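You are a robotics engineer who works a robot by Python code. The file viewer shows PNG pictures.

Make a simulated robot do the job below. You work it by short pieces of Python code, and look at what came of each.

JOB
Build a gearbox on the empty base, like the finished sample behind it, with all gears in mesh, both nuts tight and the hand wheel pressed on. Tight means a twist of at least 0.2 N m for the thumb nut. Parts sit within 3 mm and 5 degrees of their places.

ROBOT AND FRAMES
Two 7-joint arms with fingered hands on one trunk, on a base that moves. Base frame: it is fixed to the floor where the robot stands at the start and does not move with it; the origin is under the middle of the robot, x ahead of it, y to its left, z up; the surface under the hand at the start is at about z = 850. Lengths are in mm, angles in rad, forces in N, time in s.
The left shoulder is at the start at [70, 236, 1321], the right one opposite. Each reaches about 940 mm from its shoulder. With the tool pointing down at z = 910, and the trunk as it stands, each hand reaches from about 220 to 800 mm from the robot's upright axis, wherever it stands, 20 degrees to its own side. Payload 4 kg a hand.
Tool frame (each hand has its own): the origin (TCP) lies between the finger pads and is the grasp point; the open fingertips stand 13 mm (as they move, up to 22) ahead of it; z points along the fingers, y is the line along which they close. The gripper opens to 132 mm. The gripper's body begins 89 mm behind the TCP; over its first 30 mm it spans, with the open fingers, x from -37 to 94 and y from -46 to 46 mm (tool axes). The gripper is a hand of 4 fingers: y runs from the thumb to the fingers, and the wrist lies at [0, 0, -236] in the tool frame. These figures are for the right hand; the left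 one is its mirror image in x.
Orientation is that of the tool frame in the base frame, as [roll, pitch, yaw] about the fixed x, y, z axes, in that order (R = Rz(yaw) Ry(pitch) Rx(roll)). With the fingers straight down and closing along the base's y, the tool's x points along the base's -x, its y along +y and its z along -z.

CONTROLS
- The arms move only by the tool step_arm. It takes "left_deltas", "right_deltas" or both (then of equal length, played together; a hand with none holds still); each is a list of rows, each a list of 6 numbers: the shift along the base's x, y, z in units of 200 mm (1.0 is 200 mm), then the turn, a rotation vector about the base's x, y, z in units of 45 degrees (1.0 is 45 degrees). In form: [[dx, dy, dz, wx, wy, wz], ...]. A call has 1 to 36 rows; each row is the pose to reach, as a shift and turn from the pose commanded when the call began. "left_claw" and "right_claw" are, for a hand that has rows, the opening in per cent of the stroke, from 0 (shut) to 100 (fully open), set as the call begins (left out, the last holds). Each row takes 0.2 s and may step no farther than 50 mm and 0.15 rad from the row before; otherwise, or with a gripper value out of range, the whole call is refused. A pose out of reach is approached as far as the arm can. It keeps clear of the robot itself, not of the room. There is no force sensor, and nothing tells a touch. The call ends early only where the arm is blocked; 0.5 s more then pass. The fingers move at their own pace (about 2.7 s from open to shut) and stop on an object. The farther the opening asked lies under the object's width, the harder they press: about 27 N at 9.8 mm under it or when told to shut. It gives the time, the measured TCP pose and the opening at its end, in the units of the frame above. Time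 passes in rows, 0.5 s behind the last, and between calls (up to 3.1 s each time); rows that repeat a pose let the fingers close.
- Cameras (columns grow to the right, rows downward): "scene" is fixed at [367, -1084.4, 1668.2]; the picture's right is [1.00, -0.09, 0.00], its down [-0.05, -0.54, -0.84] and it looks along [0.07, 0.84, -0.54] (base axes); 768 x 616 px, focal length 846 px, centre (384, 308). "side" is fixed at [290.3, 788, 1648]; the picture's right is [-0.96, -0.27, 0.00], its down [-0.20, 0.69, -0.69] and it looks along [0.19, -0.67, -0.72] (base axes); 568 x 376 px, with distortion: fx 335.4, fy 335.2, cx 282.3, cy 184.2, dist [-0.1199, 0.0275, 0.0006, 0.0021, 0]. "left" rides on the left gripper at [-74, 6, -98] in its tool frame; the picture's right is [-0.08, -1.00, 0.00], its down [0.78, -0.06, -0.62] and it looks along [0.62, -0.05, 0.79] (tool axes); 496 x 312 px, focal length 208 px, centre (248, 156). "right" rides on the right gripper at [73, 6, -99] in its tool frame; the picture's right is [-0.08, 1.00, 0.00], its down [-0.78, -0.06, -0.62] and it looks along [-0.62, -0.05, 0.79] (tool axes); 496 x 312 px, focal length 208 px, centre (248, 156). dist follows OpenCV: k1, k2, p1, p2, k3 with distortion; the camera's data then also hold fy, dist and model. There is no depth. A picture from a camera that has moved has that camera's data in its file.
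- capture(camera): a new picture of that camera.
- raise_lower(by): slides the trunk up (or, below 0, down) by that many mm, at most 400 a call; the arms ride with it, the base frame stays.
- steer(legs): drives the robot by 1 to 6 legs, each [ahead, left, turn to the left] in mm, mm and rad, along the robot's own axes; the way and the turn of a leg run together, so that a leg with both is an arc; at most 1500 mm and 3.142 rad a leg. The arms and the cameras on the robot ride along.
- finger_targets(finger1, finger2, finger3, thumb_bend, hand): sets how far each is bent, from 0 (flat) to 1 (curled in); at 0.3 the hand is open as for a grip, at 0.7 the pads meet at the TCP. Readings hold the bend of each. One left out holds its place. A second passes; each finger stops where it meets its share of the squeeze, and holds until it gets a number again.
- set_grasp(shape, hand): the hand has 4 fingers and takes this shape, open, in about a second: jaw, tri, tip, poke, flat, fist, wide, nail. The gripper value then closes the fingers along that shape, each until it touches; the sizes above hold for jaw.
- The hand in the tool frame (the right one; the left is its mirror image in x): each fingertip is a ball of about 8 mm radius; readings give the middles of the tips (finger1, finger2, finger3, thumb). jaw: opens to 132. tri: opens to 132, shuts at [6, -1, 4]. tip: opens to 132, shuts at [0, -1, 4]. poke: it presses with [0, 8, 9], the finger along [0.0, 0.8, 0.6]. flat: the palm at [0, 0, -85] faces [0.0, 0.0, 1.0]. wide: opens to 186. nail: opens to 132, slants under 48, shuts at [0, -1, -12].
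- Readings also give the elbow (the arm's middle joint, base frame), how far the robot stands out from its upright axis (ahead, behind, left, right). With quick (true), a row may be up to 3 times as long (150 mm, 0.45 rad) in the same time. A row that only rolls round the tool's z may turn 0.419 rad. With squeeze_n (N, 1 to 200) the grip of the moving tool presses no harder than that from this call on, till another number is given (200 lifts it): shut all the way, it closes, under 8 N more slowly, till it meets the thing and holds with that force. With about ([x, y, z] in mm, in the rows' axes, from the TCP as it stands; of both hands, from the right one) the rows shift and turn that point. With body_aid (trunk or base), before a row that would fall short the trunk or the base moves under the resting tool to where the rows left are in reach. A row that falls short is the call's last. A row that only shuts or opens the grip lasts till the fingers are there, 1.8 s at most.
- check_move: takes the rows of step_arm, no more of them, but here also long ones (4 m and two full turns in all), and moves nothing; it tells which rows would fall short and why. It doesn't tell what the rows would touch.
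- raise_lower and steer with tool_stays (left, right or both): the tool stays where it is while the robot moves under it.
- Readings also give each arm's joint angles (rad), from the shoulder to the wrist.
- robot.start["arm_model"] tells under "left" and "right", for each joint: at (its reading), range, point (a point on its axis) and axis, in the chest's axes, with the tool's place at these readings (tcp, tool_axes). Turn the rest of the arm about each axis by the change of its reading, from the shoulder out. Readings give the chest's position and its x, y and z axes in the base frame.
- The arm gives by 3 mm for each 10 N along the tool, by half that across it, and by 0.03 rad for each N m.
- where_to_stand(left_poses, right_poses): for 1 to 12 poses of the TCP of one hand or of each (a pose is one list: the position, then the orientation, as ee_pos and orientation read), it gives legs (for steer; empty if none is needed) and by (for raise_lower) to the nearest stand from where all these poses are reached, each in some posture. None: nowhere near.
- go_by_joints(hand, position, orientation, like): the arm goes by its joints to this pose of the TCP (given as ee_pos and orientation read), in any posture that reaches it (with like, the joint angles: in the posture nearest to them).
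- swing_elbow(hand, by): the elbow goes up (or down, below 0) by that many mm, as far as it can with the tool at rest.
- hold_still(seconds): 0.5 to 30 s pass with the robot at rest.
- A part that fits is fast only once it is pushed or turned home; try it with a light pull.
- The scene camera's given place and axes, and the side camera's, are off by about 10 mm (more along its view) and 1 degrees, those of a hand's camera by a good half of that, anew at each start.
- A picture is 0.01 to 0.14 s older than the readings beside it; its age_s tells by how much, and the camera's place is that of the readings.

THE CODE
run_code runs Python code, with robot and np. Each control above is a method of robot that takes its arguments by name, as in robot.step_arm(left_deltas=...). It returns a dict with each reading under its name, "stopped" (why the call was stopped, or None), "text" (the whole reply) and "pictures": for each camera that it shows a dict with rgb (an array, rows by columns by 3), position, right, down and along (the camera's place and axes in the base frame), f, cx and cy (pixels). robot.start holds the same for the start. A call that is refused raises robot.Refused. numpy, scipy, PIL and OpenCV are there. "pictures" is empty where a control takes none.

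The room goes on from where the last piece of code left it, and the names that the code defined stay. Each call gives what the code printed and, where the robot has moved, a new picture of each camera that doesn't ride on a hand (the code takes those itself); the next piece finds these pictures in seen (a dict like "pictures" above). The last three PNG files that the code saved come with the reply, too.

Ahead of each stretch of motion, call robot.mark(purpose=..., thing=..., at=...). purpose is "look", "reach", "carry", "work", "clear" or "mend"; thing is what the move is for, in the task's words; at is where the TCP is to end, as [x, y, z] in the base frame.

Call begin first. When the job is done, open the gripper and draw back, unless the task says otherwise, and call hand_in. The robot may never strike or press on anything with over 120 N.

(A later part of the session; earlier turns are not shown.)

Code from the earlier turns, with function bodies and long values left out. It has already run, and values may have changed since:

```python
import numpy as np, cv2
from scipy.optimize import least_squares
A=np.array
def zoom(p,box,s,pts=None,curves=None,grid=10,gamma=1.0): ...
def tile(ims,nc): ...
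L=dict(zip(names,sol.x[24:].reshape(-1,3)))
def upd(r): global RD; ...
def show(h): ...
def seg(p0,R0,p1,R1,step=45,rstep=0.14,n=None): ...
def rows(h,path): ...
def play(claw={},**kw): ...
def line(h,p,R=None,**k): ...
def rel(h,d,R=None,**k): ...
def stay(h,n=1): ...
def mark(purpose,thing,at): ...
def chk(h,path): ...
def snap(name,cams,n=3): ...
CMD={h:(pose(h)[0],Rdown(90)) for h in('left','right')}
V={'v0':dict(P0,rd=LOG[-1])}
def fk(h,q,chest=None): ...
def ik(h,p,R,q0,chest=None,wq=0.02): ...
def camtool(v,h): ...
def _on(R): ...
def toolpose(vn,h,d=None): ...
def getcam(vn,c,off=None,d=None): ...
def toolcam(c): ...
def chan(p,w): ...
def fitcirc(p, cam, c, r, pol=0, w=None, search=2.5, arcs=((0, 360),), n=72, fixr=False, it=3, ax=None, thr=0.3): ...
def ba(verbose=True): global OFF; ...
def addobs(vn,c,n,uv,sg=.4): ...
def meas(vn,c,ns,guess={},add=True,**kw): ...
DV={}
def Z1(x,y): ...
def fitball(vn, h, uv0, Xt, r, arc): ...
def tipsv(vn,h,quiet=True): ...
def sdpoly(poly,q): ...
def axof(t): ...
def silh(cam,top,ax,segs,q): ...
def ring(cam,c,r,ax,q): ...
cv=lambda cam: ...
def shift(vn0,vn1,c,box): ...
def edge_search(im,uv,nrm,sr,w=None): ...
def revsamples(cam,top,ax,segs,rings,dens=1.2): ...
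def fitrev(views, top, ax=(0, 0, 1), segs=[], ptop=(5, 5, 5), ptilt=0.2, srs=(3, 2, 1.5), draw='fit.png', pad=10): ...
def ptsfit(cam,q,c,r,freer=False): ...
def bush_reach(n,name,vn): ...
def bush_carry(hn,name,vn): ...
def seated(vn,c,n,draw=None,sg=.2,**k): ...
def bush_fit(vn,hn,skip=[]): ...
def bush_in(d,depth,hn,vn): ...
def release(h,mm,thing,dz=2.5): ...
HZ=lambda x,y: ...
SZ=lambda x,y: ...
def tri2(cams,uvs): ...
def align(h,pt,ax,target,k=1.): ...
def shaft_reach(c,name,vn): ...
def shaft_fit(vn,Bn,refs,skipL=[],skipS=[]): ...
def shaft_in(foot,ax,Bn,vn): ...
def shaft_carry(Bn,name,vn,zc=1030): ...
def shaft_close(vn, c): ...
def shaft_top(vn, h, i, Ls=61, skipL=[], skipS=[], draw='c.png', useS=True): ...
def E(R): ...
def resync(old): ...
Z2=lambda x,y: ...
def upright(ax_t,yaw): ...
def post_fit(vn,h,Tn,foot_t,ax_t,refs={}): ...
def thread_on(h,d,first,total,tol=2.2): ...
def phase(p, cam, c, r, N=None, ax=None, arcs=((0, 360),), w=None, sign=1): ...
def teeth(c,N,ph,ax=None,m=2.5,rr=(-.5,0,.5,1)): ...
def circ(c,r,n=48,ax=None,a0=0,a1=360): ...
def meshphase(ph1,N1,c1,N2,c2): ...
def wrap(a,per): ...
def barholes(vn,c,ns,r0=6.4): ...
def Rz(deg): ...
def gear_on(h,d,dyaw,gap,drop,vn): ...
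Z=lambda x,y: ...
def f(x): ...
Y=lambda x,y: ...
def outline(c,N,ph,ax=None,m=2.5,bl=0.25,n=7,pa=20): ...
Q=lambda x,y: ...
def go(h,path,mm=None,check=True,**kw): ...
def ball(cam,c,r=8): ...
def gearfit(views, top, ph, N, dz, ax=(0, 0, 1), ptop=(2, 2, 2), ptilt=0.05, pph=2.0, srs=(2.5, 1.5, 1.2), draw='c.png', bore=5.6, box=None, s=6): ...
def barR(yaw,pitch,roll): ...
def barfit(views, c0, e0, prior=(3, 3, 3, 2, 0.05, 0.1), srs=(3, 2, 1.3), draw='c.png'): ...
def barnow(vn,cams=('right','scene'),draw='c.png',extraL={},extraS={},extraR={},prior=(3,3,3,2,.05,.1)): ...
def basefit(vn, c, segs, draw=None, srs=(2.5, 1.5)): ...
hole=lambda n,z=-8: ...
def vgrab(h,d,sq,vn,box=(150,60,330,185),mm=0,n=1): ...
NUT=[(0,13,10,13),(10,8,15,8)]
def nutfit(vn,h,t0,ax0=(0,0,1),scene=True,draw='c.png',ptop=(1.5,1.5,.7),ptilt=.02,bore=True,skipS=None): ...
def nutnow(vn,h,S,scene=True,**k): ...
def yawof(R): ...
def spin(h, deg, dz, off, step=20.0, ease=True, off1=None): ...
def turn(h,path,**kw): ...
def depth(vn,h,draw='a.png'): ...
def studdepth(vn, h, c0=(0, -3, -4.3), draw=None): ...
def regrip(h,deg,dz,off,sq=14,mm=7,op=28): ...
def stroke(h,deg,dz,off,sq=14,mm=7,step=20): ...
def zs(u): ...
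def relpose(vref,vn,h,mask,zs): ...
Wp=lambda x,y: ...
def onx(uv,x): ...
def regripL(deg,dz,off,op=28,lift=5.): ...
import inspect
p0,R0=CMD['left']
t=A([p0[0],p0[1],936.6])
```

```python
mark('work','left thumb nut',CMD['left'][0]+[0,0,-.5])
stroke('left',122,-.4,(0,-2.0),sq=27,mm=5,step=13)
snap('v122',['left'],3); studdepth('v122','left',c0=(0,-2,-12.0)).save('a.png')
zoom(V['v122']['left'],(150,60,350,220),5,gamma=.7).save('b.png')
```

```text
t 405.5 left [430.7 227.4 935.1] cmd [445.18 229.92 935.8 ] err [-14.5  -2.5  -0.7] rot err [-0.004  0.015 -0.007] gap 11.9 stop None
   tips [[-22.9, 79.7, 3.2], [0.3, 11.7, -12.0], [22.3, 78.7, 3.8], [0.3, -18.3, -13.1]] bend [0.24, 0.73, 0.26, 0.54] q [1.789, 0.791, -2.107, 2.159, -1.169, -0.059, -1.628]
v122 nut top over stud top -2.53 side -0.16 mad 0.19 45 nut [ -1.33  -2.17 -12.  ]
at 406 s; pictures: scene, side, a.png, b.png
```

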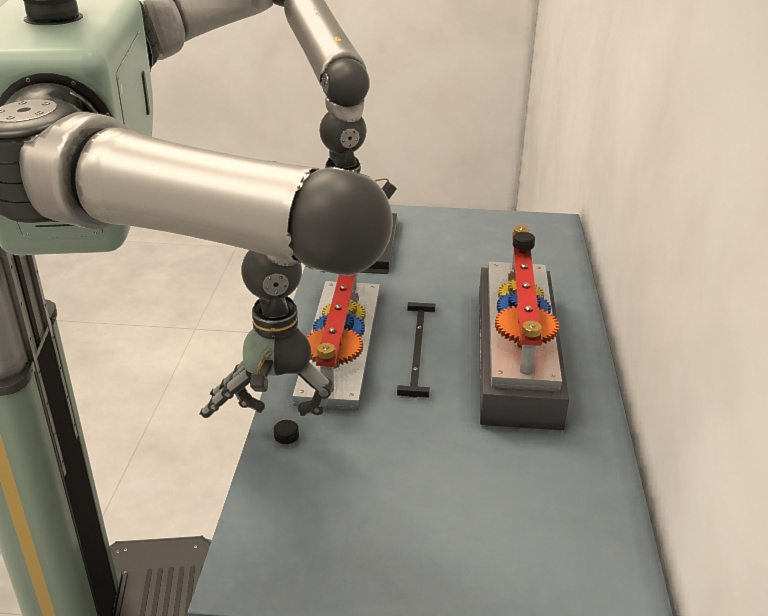

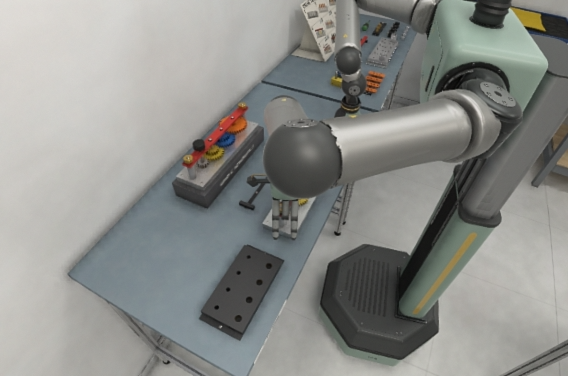

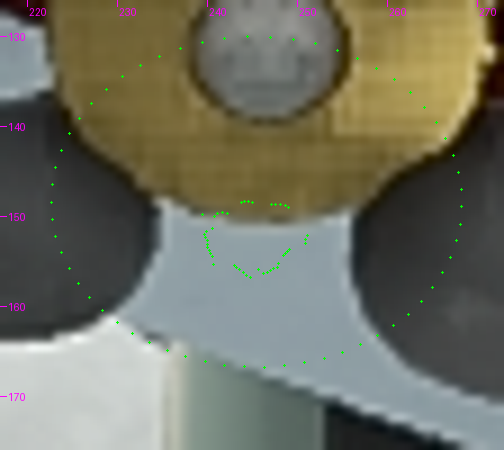

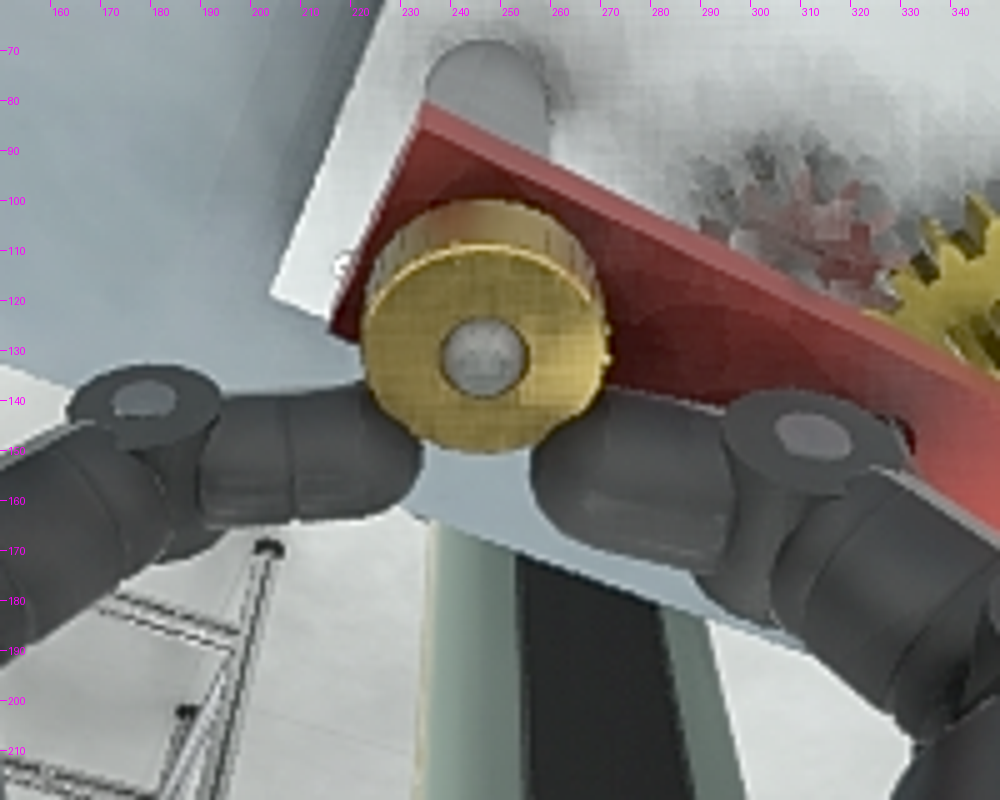

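```python
print({k:v for k,v in RD.items() if k not in('pictures','text')} if isinstance(RD,dict) else RD)
print(RD.get('text','')[:3000] if isinstance(RD,dict) else '')
snap('v123',['scene','right'],3)
a=V['v123']['scene']['f32']; 
names=[n for n in V if 'scene' in V[n]]; print(names[-6:])
b=V[names[-2]]['scene']['f32']
tile([zoom(V[names[-2]]['scene'],(280,260,400,420),4),zoom(V['v123']['scene'],(280,260,400,420),4)]).save('a.png')
```

```text
{'stopped': None, 'time': 405.5, 'left_ee_pos': [430.7, 227.4, 935.1], 'left_orientation': [-3.141, -0.016, -2.939], 'left_finger_gap': 11.9, 'left_shape': 'nail', 'left_bend': [0.24, 0.73, 0.26, 0.54], 'left_fingertips': [[-22.9, 79.7, 3.2], [0.3, 11.7, -12.0], [22.3, 78.7, 3.8], [0.3, -18.3, -13.1]], 'left_joint angles': [1.789, 0.791, -2.107, 2.159, -1.169, -0.059, -1.628], 'left_elbow': [352.6, 473.8, 1361.6], 'right_ee_pos': [323.5, -144.0, 893.6], 'right_orientation': [-3.141, 0.002, -1.758], 'right_finger_gap': 48.4, 'right_shape': 'nail', 'right_bend': [0.01, 0.59, 0.03, 0.42], 'right_fingertips': [[23.5, 101.7, -12.5], [-0.4, 31.0, -11.3], [-22.6, 99.8, -9.8], [0.2, -32.9, -13.5]], 'right_joint angles': [1.628, 0.576, -2.136, 2.393, -1.15, -0.346, 0.344], 'right_elbow': [398.4, -393.9, 1318.7], "left joints allow a turn about the tool's z of": [1.396, -4.712], 'trunk travel left (down, up)': [-799.0, 141.0], 'robot x, y, heading': [23.3, 4.5, -0.004], 'stands out': [509.0, 288.0, 541.0, 482.0], 'chest position': [21.0, 8.3, 1318.8], 'chest axes': [[1.0, 0.0008, 0.0012], [-0.0008, 1.0, 0.0008], [-0.0012, -0.0008, 1.0]]}
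time: 405.5
left_ee_pos: [430.7, 227.4, 935.1]
left_orientation: [-3.141, -0.016, -2.939]
left_finger_gap: 11.9
left_shape: nail
left_bend: [0.24, 0.73, 0.26, 0.54]
left_fingertips: [[-22.9, 79.7, 3.2], [0.3, 11.7, -12.0], [22.3, 78.7, 3.8], [0.3, -18.3, -13.1]]
left_joint angles: [1.789, 0.791, -2.107, 2.159, -1.169, -0.059, -1.628]
left_elbow: [352.6, 473.8, 1361.6]
right_ee_pos: [323.5, -144.0, 893.6]
right_orientation: [-3.141, 0.002, -1.758]
right_finger_gap: 48.4
right_shape: nail
right_bend: [0.01, 0.59, 0.03, 0.42]
right_fingertips: [[23.5, 101.7, -12.5], [-0.4, 31.0, -11.3], [-22.6, 99.8, -9.8], [0.2, -32.9, -13.5]]
right_joint angles: [1.628, 0.576, -2.136, 2.393, -1.15, -0.346, 0.344]
right_elbow: [398.4, -393.9, 1318.7]
left joints allow a turn about the tool's z of: [1.396, -4.712]
trunk travel left (down, up): [-799.0, 141.0]
robot x, y, heading: [23.3, 4.5, -0.004]
stands out: [509.0, 288.0, 541.0, 482.0]
chest position: [21.0, 8.3, 1318.8]
chest axes: [[1.0, 0.0008, 0.0012], [-0.0008, 1.0, 0.0008], [-0.0012, -0.0008, 1.0]]
['v108', 'v109', 'v110', 'v111', 'v112', 'v123']
Traceback (most recent call last):
  File "code176", line 7, in <module>
    tile([zoom(V[names[-2]]['scene'],(280,260,400,420),4),zoom(V['v123']['scene'],(280,260,400,420),4)]).save('a.png')
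    ~~~~^^^^^^^^^^^^^^^^^^^^^^^^^^^^^^^^^^^^^^^^^^^^^^^^^^^^^^^^^^^^^^^^^^^^^^^^^^^^^^^^^^^^^^^^^^^^^^^^
TypeError: tile() missing 1 required positional argument: 'nc'
at 406 s; pictures: none, as the robot has not moved
```

```python
p0,R0=CMD['left']; o=A([0,-2.0,0.]); c=p0+R0@o
mark('work','left thumb nut',p0+[0,0,.4])
path=[(p0,R0)]+[(c-Rz(t)@R0@o+[0,0,z],Rz(t)@R0) for t,z in ((8,1.5),(28,1.5),(48,1.0),(58,.5))]
turn('left',path,mm=33)
snap('v124',['left','scene'],3); studdepth('v124','left',c0=(0,-2,-12.0)).save('a.png')
zoom(V['v124']['left'],(150,60,350,220),5,gamma=.7).save('b.png')
tile([zoom(V['v112']['scene'],(280,260,400,420),4),zoom(V['v124']['scene'],(280,260,400,420),4)],2).save('c.png')
```

```text
t 408.4 left [445.  229.4 935.5] cmd [443.71 228.64 936.3 ] err [ 1.3  0.8 -0.8] rot err [ 0.002  0.005 -0.002] gap 34.3 stop None
   tips [[-23.0, 102.0, -12.3], [0.2, 25.2, -10.8], [22.5, 102.2, -12.2], [0.0, -26.5, -13.3]] bend [0.01, 0.64, 0.01, 0.5] q [1.759, 0.799, -2.051, 2.143, -1.211, -0.072, -0.623]
v124 nut top over stud top -2.49 side -0.27 mad 0.04 71 nut [ -0.03  -1.67 -12.  ]
at 408 s; pictures: scene, side, a.png, b.png, c.png
```

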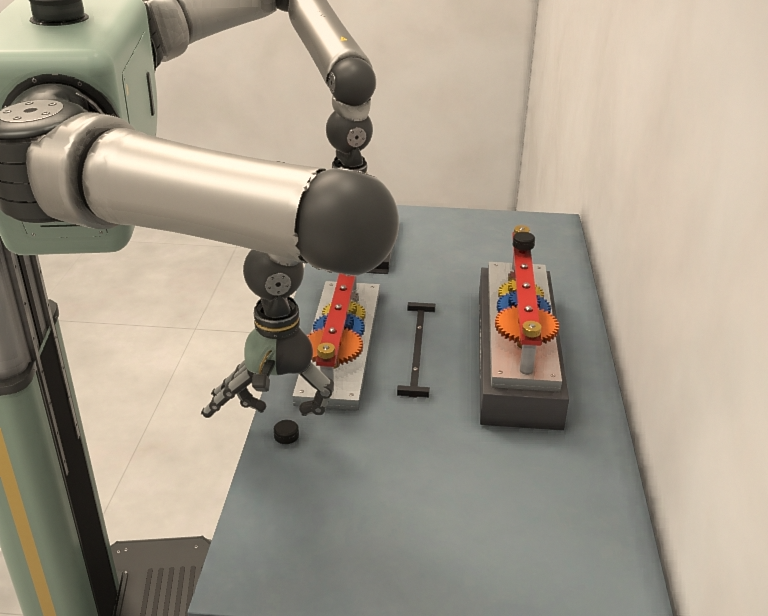

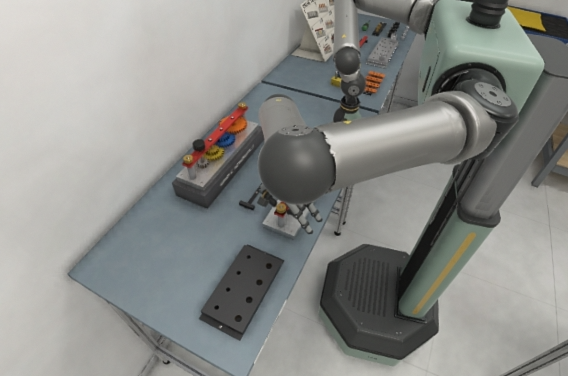

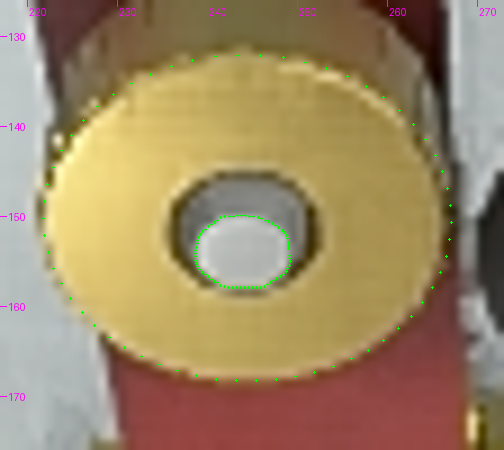

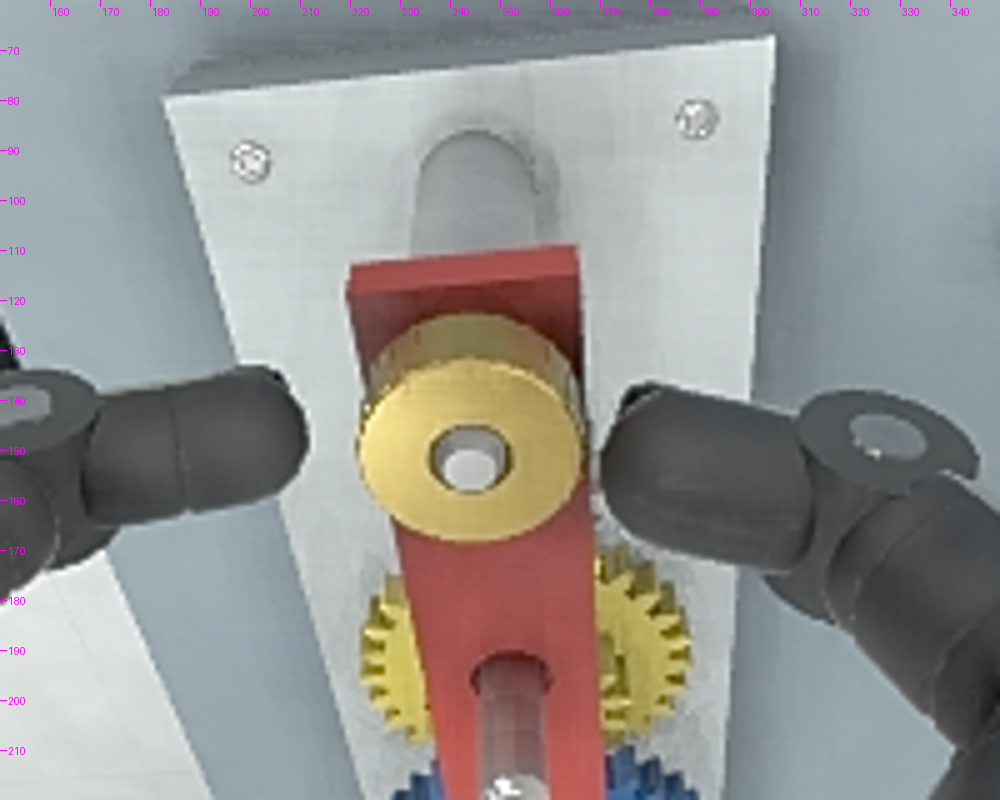

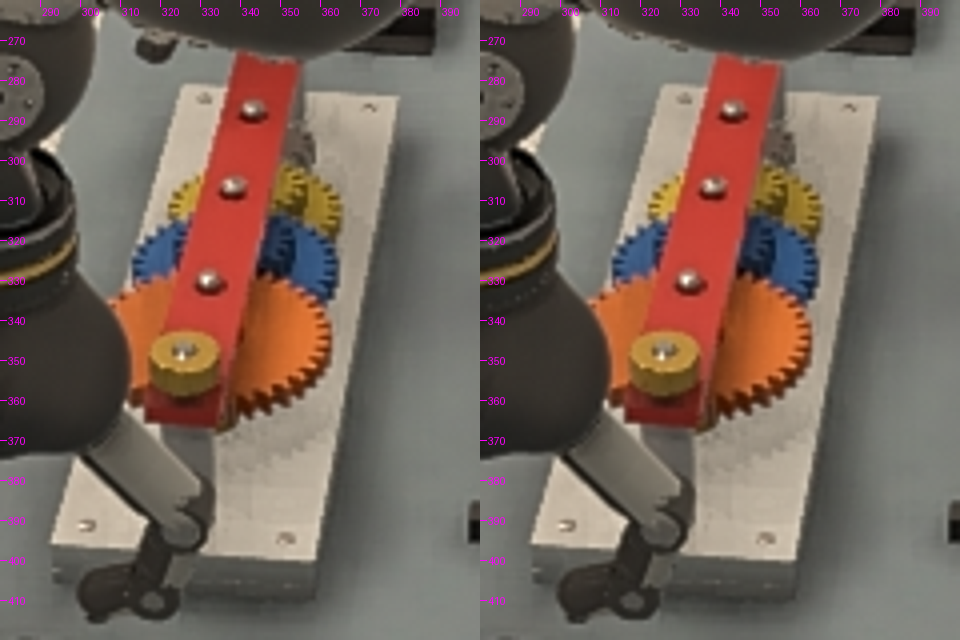

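```python
mark('work','left thumb nut',CMD['left'][0]+[0,0,-.3])
stroke('left',24,-.3,(0,-2.0),sq=27,mm=5,step=8)
snap('v125',['left'],4)
tile([zoom(V[n]['left'],(210,105,280,175),9,gamma=.8) for n in('v124','v125')],2).save('a.png')
zoom(V['v125']['left'],(150,60,350,220),5,gamma=.7).save('b.png')
```

```text
t 410.5 left [446.2 229.1 935.8] cmd [444.15 229.35 936.  ] err [ 2.  -0.2 -0.2] rot err [0.001 0.001 0.004] gap 18.6 stop None
   tips [[-23.2, 82.7, 2.2], [-0.5, 16.9, -10.6], [23.0, 83.8, 2.1], [-0.2, -20.0, -13.4]] bend [0.23, 0.71, 0.2, 0.52] q [1.77, 0.798, -2.065, 2.145, -1.203, -0.072, -1.037]
at 411 s; pictures: scene, side, a.png, b.png
```

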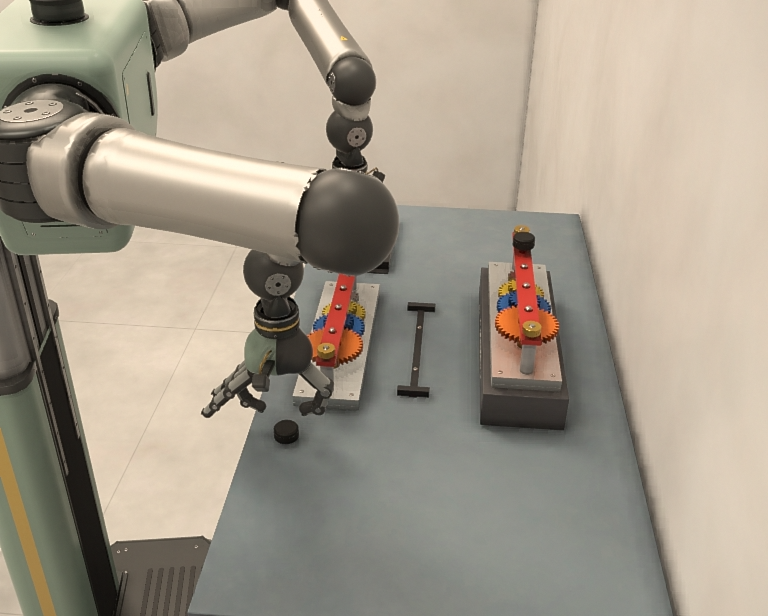

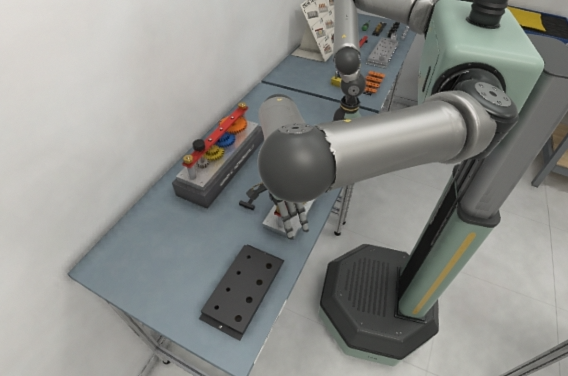

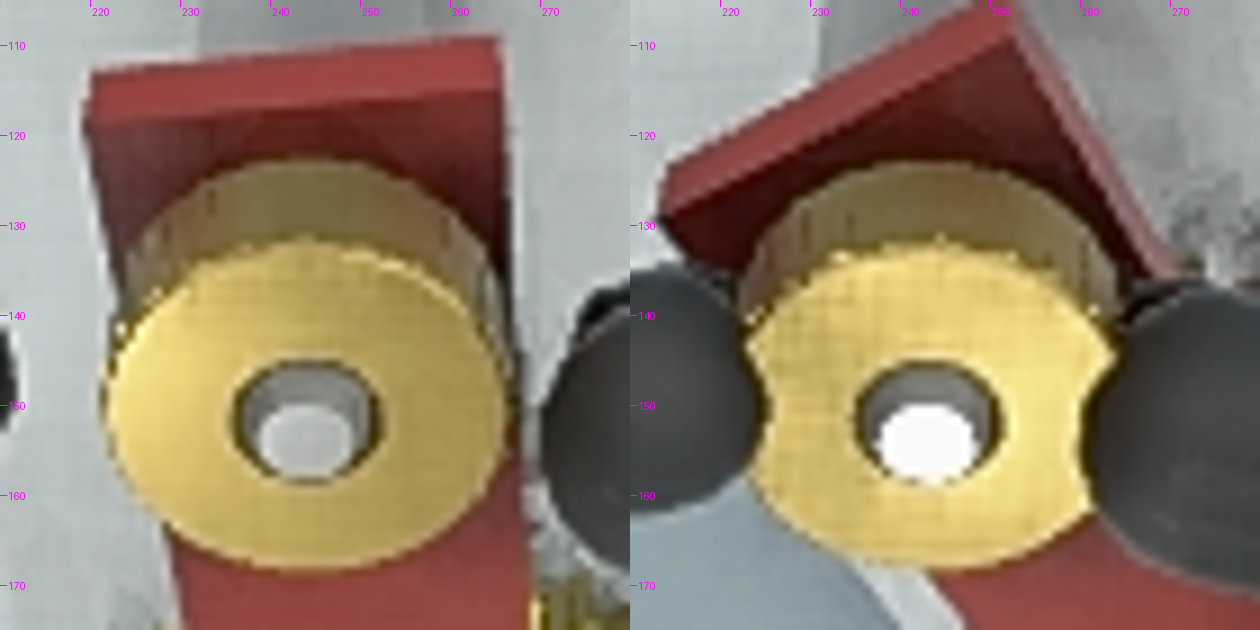

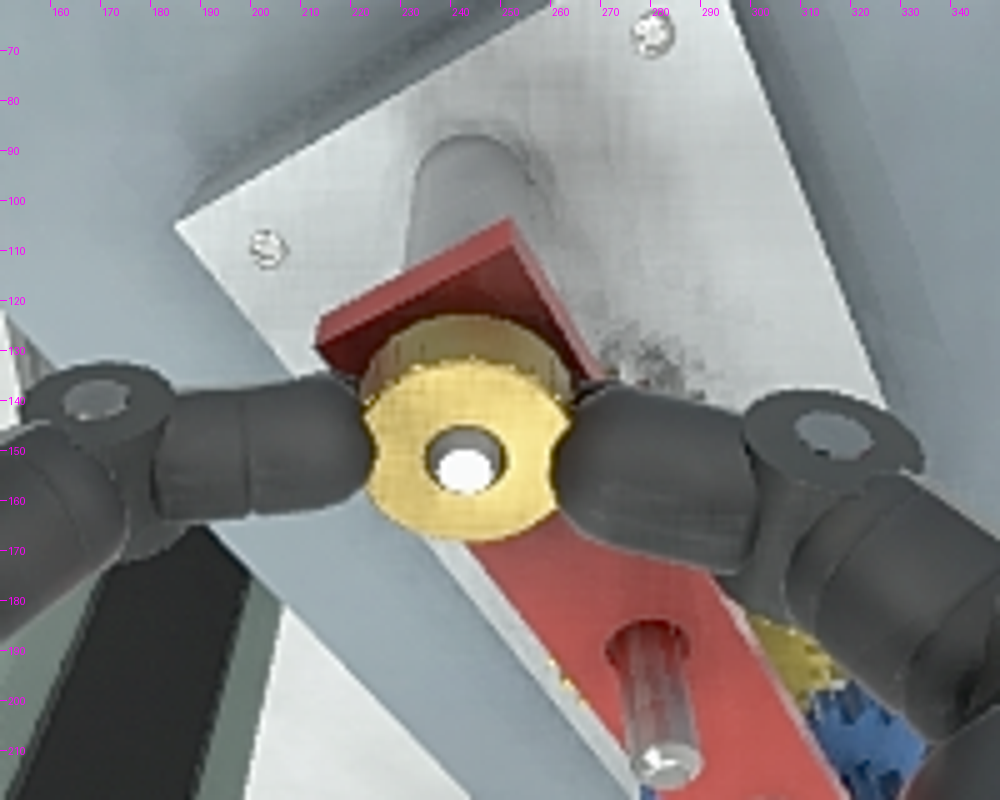

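```python
print([k for k in L])
print({k:L[k].round(1) for k in('cNL','cFL','cNR','cFR')})
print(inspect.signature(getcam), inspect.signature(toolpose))
for n in('v124','v125'):
    c=getcam(n,'left'); print(n,[ (k,c.proj(L[k]).round(1)) for k in('cNL','cFL','cNR','cFR')])
basefit('v124','left',[('cNL','cFL',.03,.97),('cNL','cNR',.01,.11),('cNL','cNR',.2,.33),('cFL','cFR',.01,.11),('cFL','cFR',.22,.33)],draw='a.png',srs=(3.5,2.5,1.5))
basefit('v125','left',[('cNL','cFL',.03,.97),('cNL','cNR',.01,.08),('cFL','cFR',.01,.25)],draw='b.png',srs=(3.5,2.5,1.5))
```

```text
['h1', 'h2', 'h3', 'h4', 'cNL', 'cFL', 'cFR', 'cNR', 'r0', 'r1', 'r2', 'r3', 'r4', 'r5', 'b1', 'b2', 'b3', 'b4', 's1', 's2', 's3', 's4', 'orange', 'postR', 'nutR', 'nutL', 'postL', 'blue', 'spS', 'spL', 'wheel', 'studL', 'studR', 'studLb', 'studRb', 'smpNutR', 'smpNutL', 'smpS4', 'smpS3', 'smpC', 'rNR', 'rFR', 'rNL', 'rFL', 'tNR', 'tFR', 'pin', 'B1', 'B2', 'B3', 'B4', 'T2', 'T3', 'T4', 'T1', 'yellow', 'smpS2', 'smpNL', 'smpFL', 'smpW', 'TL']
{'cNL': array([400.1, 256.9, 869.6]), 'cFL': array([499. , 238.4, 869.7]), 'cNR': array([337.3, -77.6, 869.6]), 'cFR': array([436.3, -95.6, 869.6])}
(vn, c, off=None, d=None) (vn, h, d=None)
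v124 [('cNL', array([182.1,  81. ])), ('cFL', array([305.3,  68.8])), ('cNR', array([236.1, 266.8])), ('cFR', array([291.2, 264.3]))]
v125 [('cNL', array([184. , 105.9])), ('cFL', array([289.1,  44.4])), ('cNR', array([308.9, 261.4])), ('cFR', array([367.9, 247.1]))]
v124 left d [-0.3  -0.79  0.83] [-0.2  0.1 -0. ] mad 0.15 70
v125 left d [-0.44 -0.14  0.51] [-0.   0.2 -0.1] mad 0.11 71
at 411 s; pictures: a.png, b.png
```

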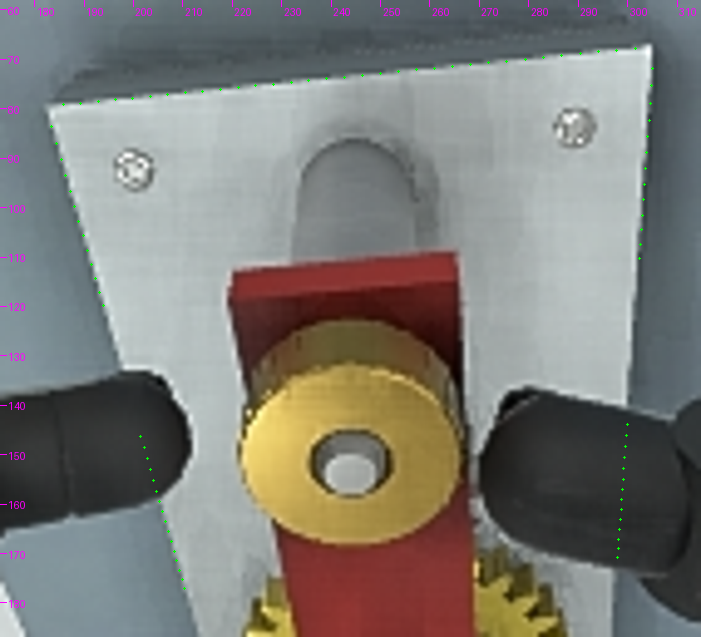

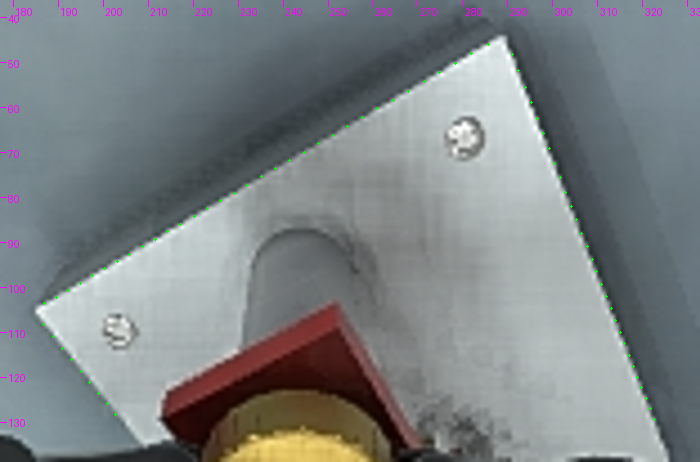

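```python
def basefit2(vn,c,segs,pr=(1,1,1,.003,.003,.006),srs=(2.5,1.5,1.2)):
    d=DV.get((vn,c),np.zeros(6)).copy(); pic=V[vn][c]; im=pic['f32']
    ns=[int(np.linalg.norm(L[b]-L[a])*(f1-f0)/1.)+2 for a,b,f0,f1 in segs]
    P=np.concatenate([L[a]+(L[b]-L[a])*np.linspace(f0,f1,n)[:,None] for (a,b,f0,f1),n in zip(segs,ns)])
    T=np.concatenate([np.tile((L[b]-L[a])/np.linalg.norm(L[b]-L[a]),(n,1)) for (a,b,f0,f1),n in zip(segs,ns)])
    for sr in srs:
        cam=getcam(vn,c,d=d); q=cam.proj(P); tg=cam.proj(P+T*.1)-q; nn=np.c_[tg[:,1],-tg[:,0]]; nn/=np.linalg.norm(nn,axis=1,keepdims=True)
        e,ok,gm=edge_search(im,q,nn,sr)
        def g(d):
            cam=getcam(vn,c,d=d); r=((cam.proj(P[ok])-e[ok])*nn[ok]).sum(1)/.3
            return np.r_[np.sign(r)*np.sqrt(np.log1p(r*r))*.7,d/A(pr)]
        d=least_squares(g,d,x_scale=[1,1,1,.003,.003,.003]).x
    r=((getcam(vn,c,d=d).proj(P[ok])-e[ok])*nn[ok]).sum(1); DV[(vn,c)]=d
    print(vn,'d',d[:3].round(2),(d[3:]*1e3).round(1),'mad',np.median(np.abs(r)).round(2),ok.sum()); return d
basefit2('v124','left',[('cNL','cFL',.03,.97),('cNL','cNR',.01,.13),('cNL','cNR',.27,.45),('cFL','cFR',.01,.17)])
basefit2('v125','left',[('cNL','cFL',.03,.97),('cNL','cNR',.01,.08),('cFL','cFR',.01,.25)])
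for n,y in(('v124',160),('v125',136)):
    p,R=toolpose(n,'left'); print(n,p.round(2),'yaw err',np.radians(yawof(R)%360-y).round(4))
print(yawof(CMD['left'][1]))
c=getcam('v124','left')
top,ax=fitrev([dict(p=V['v124']['left'],cam=c,rings=[(0,13)],segs=NUT[:1])],A([445.75,227.95,948.7]),segs=NUT,ptop=(.25,.25,2),ptilt=1e-4,draw='a.png'); print(top,top[2]-869.7)
```

```text
v124 d [-0.25 -0.67  1.38] [-0.4  0.1  0.2] mad 0.15 257
v125 d [-0.36  0.    1.16] [ 0.   0.5 -1.2] mad 0.09 204
v124 [444.75 228.73 936.88] yaw err -0.0019
v125 [445.84 229.1  936.96] yaw err 0.0026
136.00000000000009
fit top [446.15 228.14 948.69] tilt [0. 0.] sd [0.061 0.137 0.193 0.    0.   ] mad 0.22
[446.153 228.143 948.69 ] 78.98957067250524
at 411 s; pictures: a.png
```

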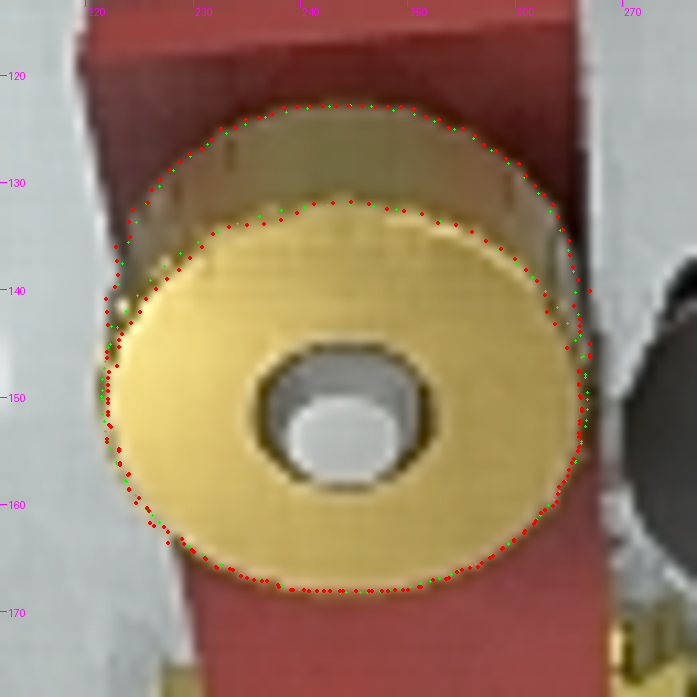

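```python
mark('work','left thumb nut',CMD['left'][0])
turn('left',spin('left',-16,-.1,(0,-2.0),step=8))
snap('v126',['left'],4)
basefit2('v126','left',[('cNL','cFL',.03,.97),('cNL','cNR',.01,.05),('cFL','cFR',.01,.25)],srs=(3.5,2.5,1.5,1.2))
p,R=toolpose('v126','left'); print(p.round(2),(p-CMD['left'][0]).round(2),'yaw err',np.radians(yawof(R)%360-120).round(4))
tile([zoom(V[n]['left'],(210,105,280,175),9,gamma=.8) for n in('v125','v126')],2).save('a.png')
zoom(V['v126']['left'],(150,30,370,220),5,gamma=.7).save('b.png')
```

```text
t 411.6 left [444.8 228.7 936. ] cmd [444.59 229.69 935.9 ] err [ 0.2 -1.   0.1] rot err [ 0.004 -0.001  0.013] gap 18.4 stop None
   tips [[-23.0, 78.1, 4.6], [-0.5, 16.9, -10.6], [22.9, 80.8, 1.3], [-0.2, -20.0, -13.4]] bend [0.26, 0.71, 0.23, 0.52] q [1.796, 0.787, -2.098, 2.149, -1.18, -0.065, -1.299]
v126 d [-0.07 -0.55  1.25] [-0.1  0.5 -1.2] mad 0.05 194
[444.73 228.15 937.25] [ 0.14 -1.54  1.35] yaw err 0.0118
at 412 s; pictures: scene, side, a.png, b.png
```

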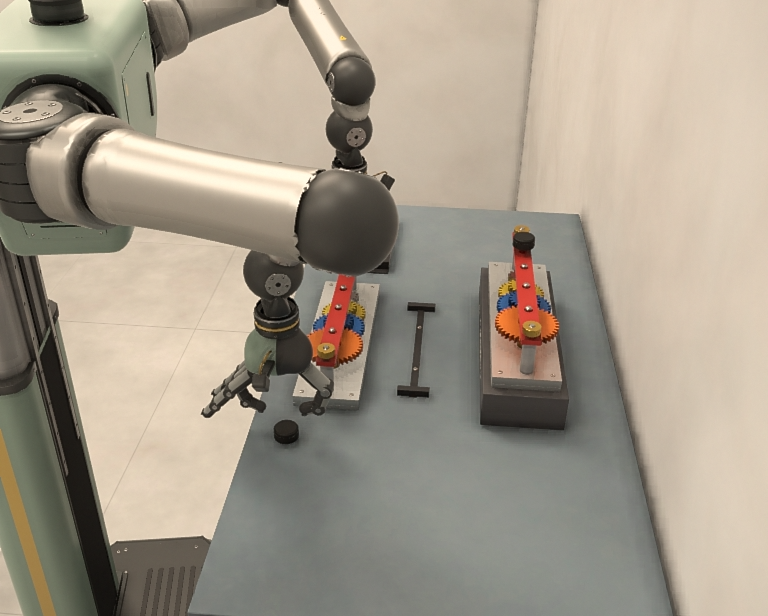

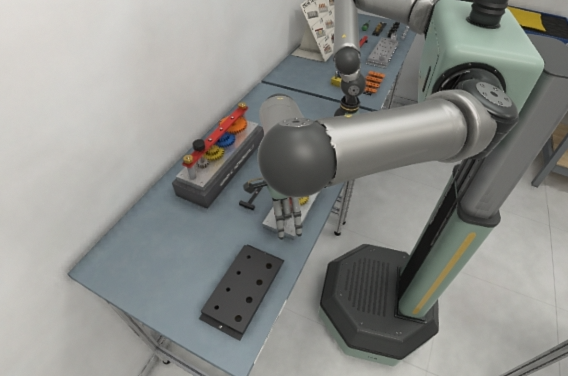

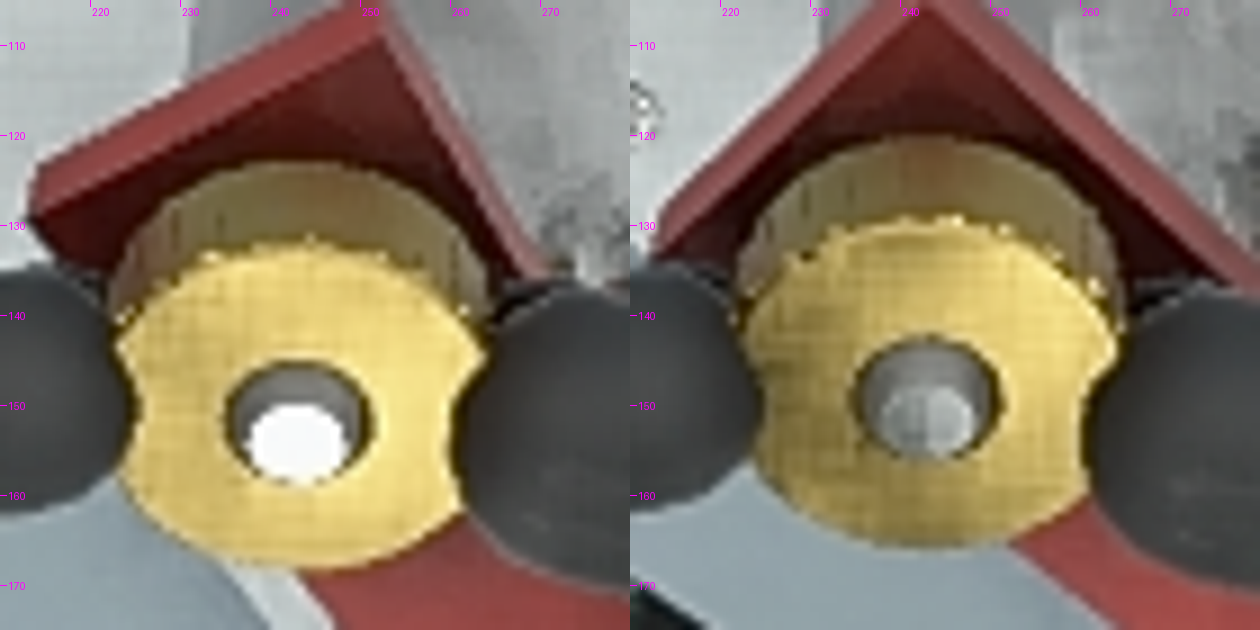

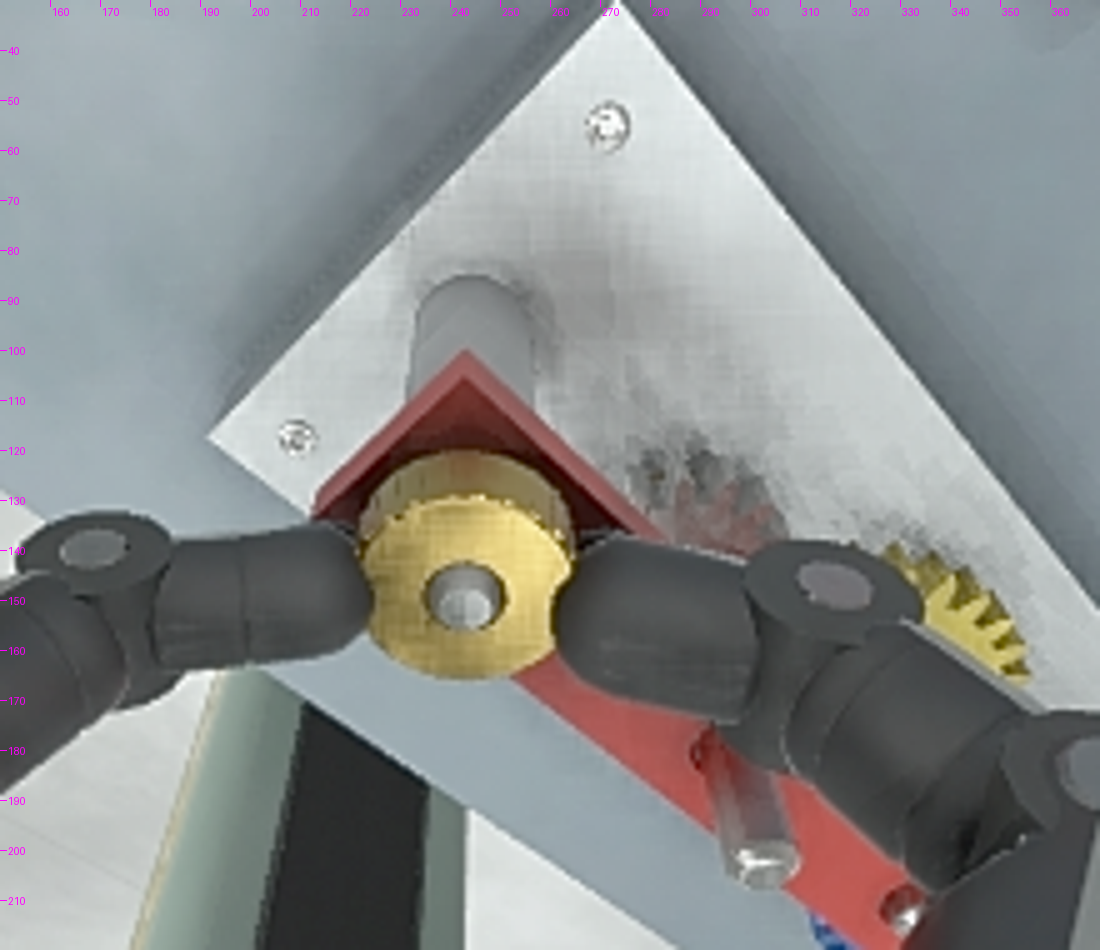

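```python
p0,R0=CMD['left']
mark('clear','left thumb nut',[470,380,1060])
go('left',[(p0+[-1.1,-.9,0],R0)],mm=36,check=False)
snap('v127',['left'],4)
basefit2('v127','left',[('cNL','cFL',.03,.97),('cNL','cNR',.01,.05),('cFL','cFR',.01,.25)],srs=(3.5,2.5,1.5,1.2))
p,R=toolpose('v127','left'); print(p.round(2),(p-CMD['left'][0]).round(2),'yaw err',np.radians(yawof(R)%360-120).round(4))
tile([zoom(V[n]['left'],(210,105,280,175),9,gamma=.8) for n in('v126','v127')],2).save('a.png')
print([(n,list(V[n].keys())[:5]) for n in V if n[0]=='v' and n[1:].isdigit() and 92<=int(n[1:])<=106])
```

```text
t 412.3 left [444.1 229.1 935.8] cmd [443.49 228.79 935.9 ] err [ 0.6  0.3 -0.1] rot err [0.004 0.001 0.003] gap 21.7 stop None
   tips [[-23.0, 78.1, 4.6], [1.0, 18.3, -9.6], [22.9, 80.8, 1.3], [0.0, -23.1, -12.4]] bend [0.26, 0.69, 0.23, 0.5] q [1.796, 0.785, -2.098, 2.152, -1.182, -0.066, -1.306]
v127 d [-0.2  -0.56  0.64] [-0.3  0.2 -4.6] mad 0.04 194
[443.9  228.54 936.44] [ 0.4  -0.25  0.54] yaw err -0.0016
[('v92', ['right', 'scene', 'rd']), ('v93', ['right', 'scene', 'rd']), ('v94', ['right', 'scene', 'rd']), ('v95', ['right', 'scene', 'rd']), ('v96', ['right', 'scene', 'rd']), ('v97', ['right', 'scene', 'rd']), ('v98', ['right', 'scene', 'rd']), ('v99', ['right', 'scene', 'rd']), ('v100', ['right', 'scene', 'rd']), ('v101', ['right', 'scene', 'rd']), ('v102', ['right', 'scene', 'rd']), ('v103', ['right', 'scene', 'rd']), ('v104', ['left', 'right', 'scene', 'rd']), ('v105', ['left', 'scene', 'rd']), ('v106', ['left', 'scene', 'side', 'rd'])]
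at 413 s; pictures: scene, side, a.png
```

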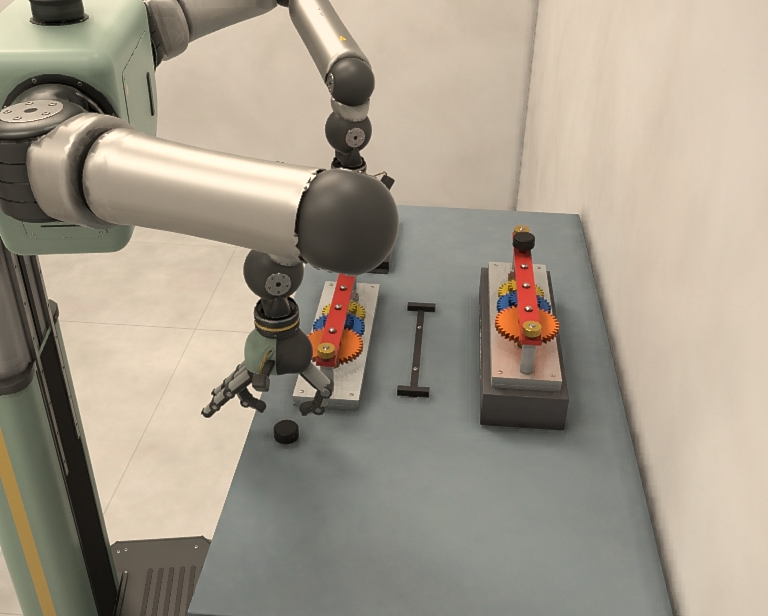

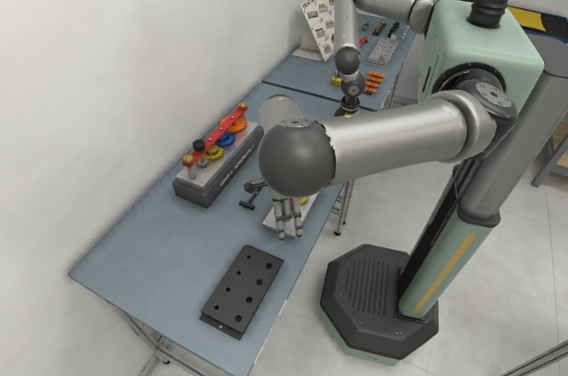

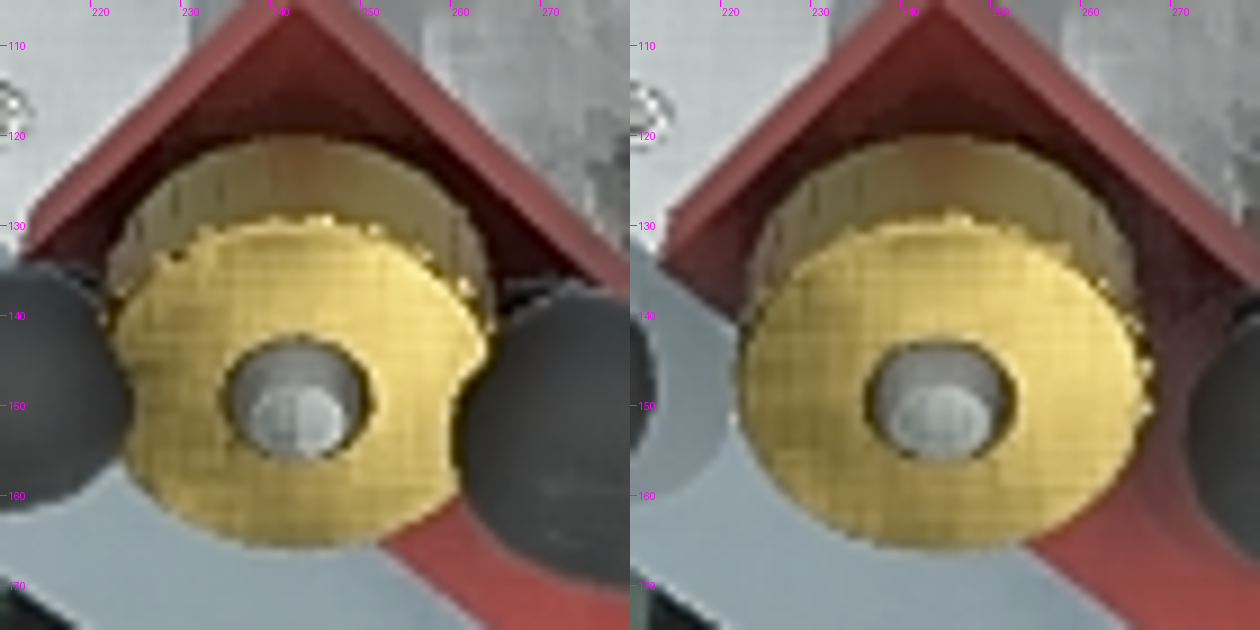

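```python
ns=['v99','v100','v101','v102','v103']
for n in ns+['v104']:
    r=V[n]['rd']; print(n,r['time'],r['right_ee_pos'],np.round(yawof(toolpose(n,'right')[1])%360,2),r['right_finger_gap'])
tile([zoom(V[n]['right'],(200,95,300,185),5,gamma=.8) for n in ns],3).save('a.png')
tile([zoom(V[n]['scene'],(312,335,340,365),12,gamma=.9) for n in ['v101','v102','v103','v104','v106','v112','v123','v124']],4).save('b.png')
```

```text
v99 319.2 [389.2, -64.9, 944.0] 120.06 17.7
v100 327.1 [391.6, -65.8, 943.0] 120.52 18.5
v101 329.7 [389.0, -65.6, 936.6] 180.53 33.2
v102 332.5 [386.6, -67.6, 935.7] 120.74 19.2
v103 334.2 [389.9, -64.7, 936.2] 120.46 48.4
v104 337.4 [325.3, -144.8, 891.8] 169.16 48.4
at 413 s; pictures: a.png, b.png
```

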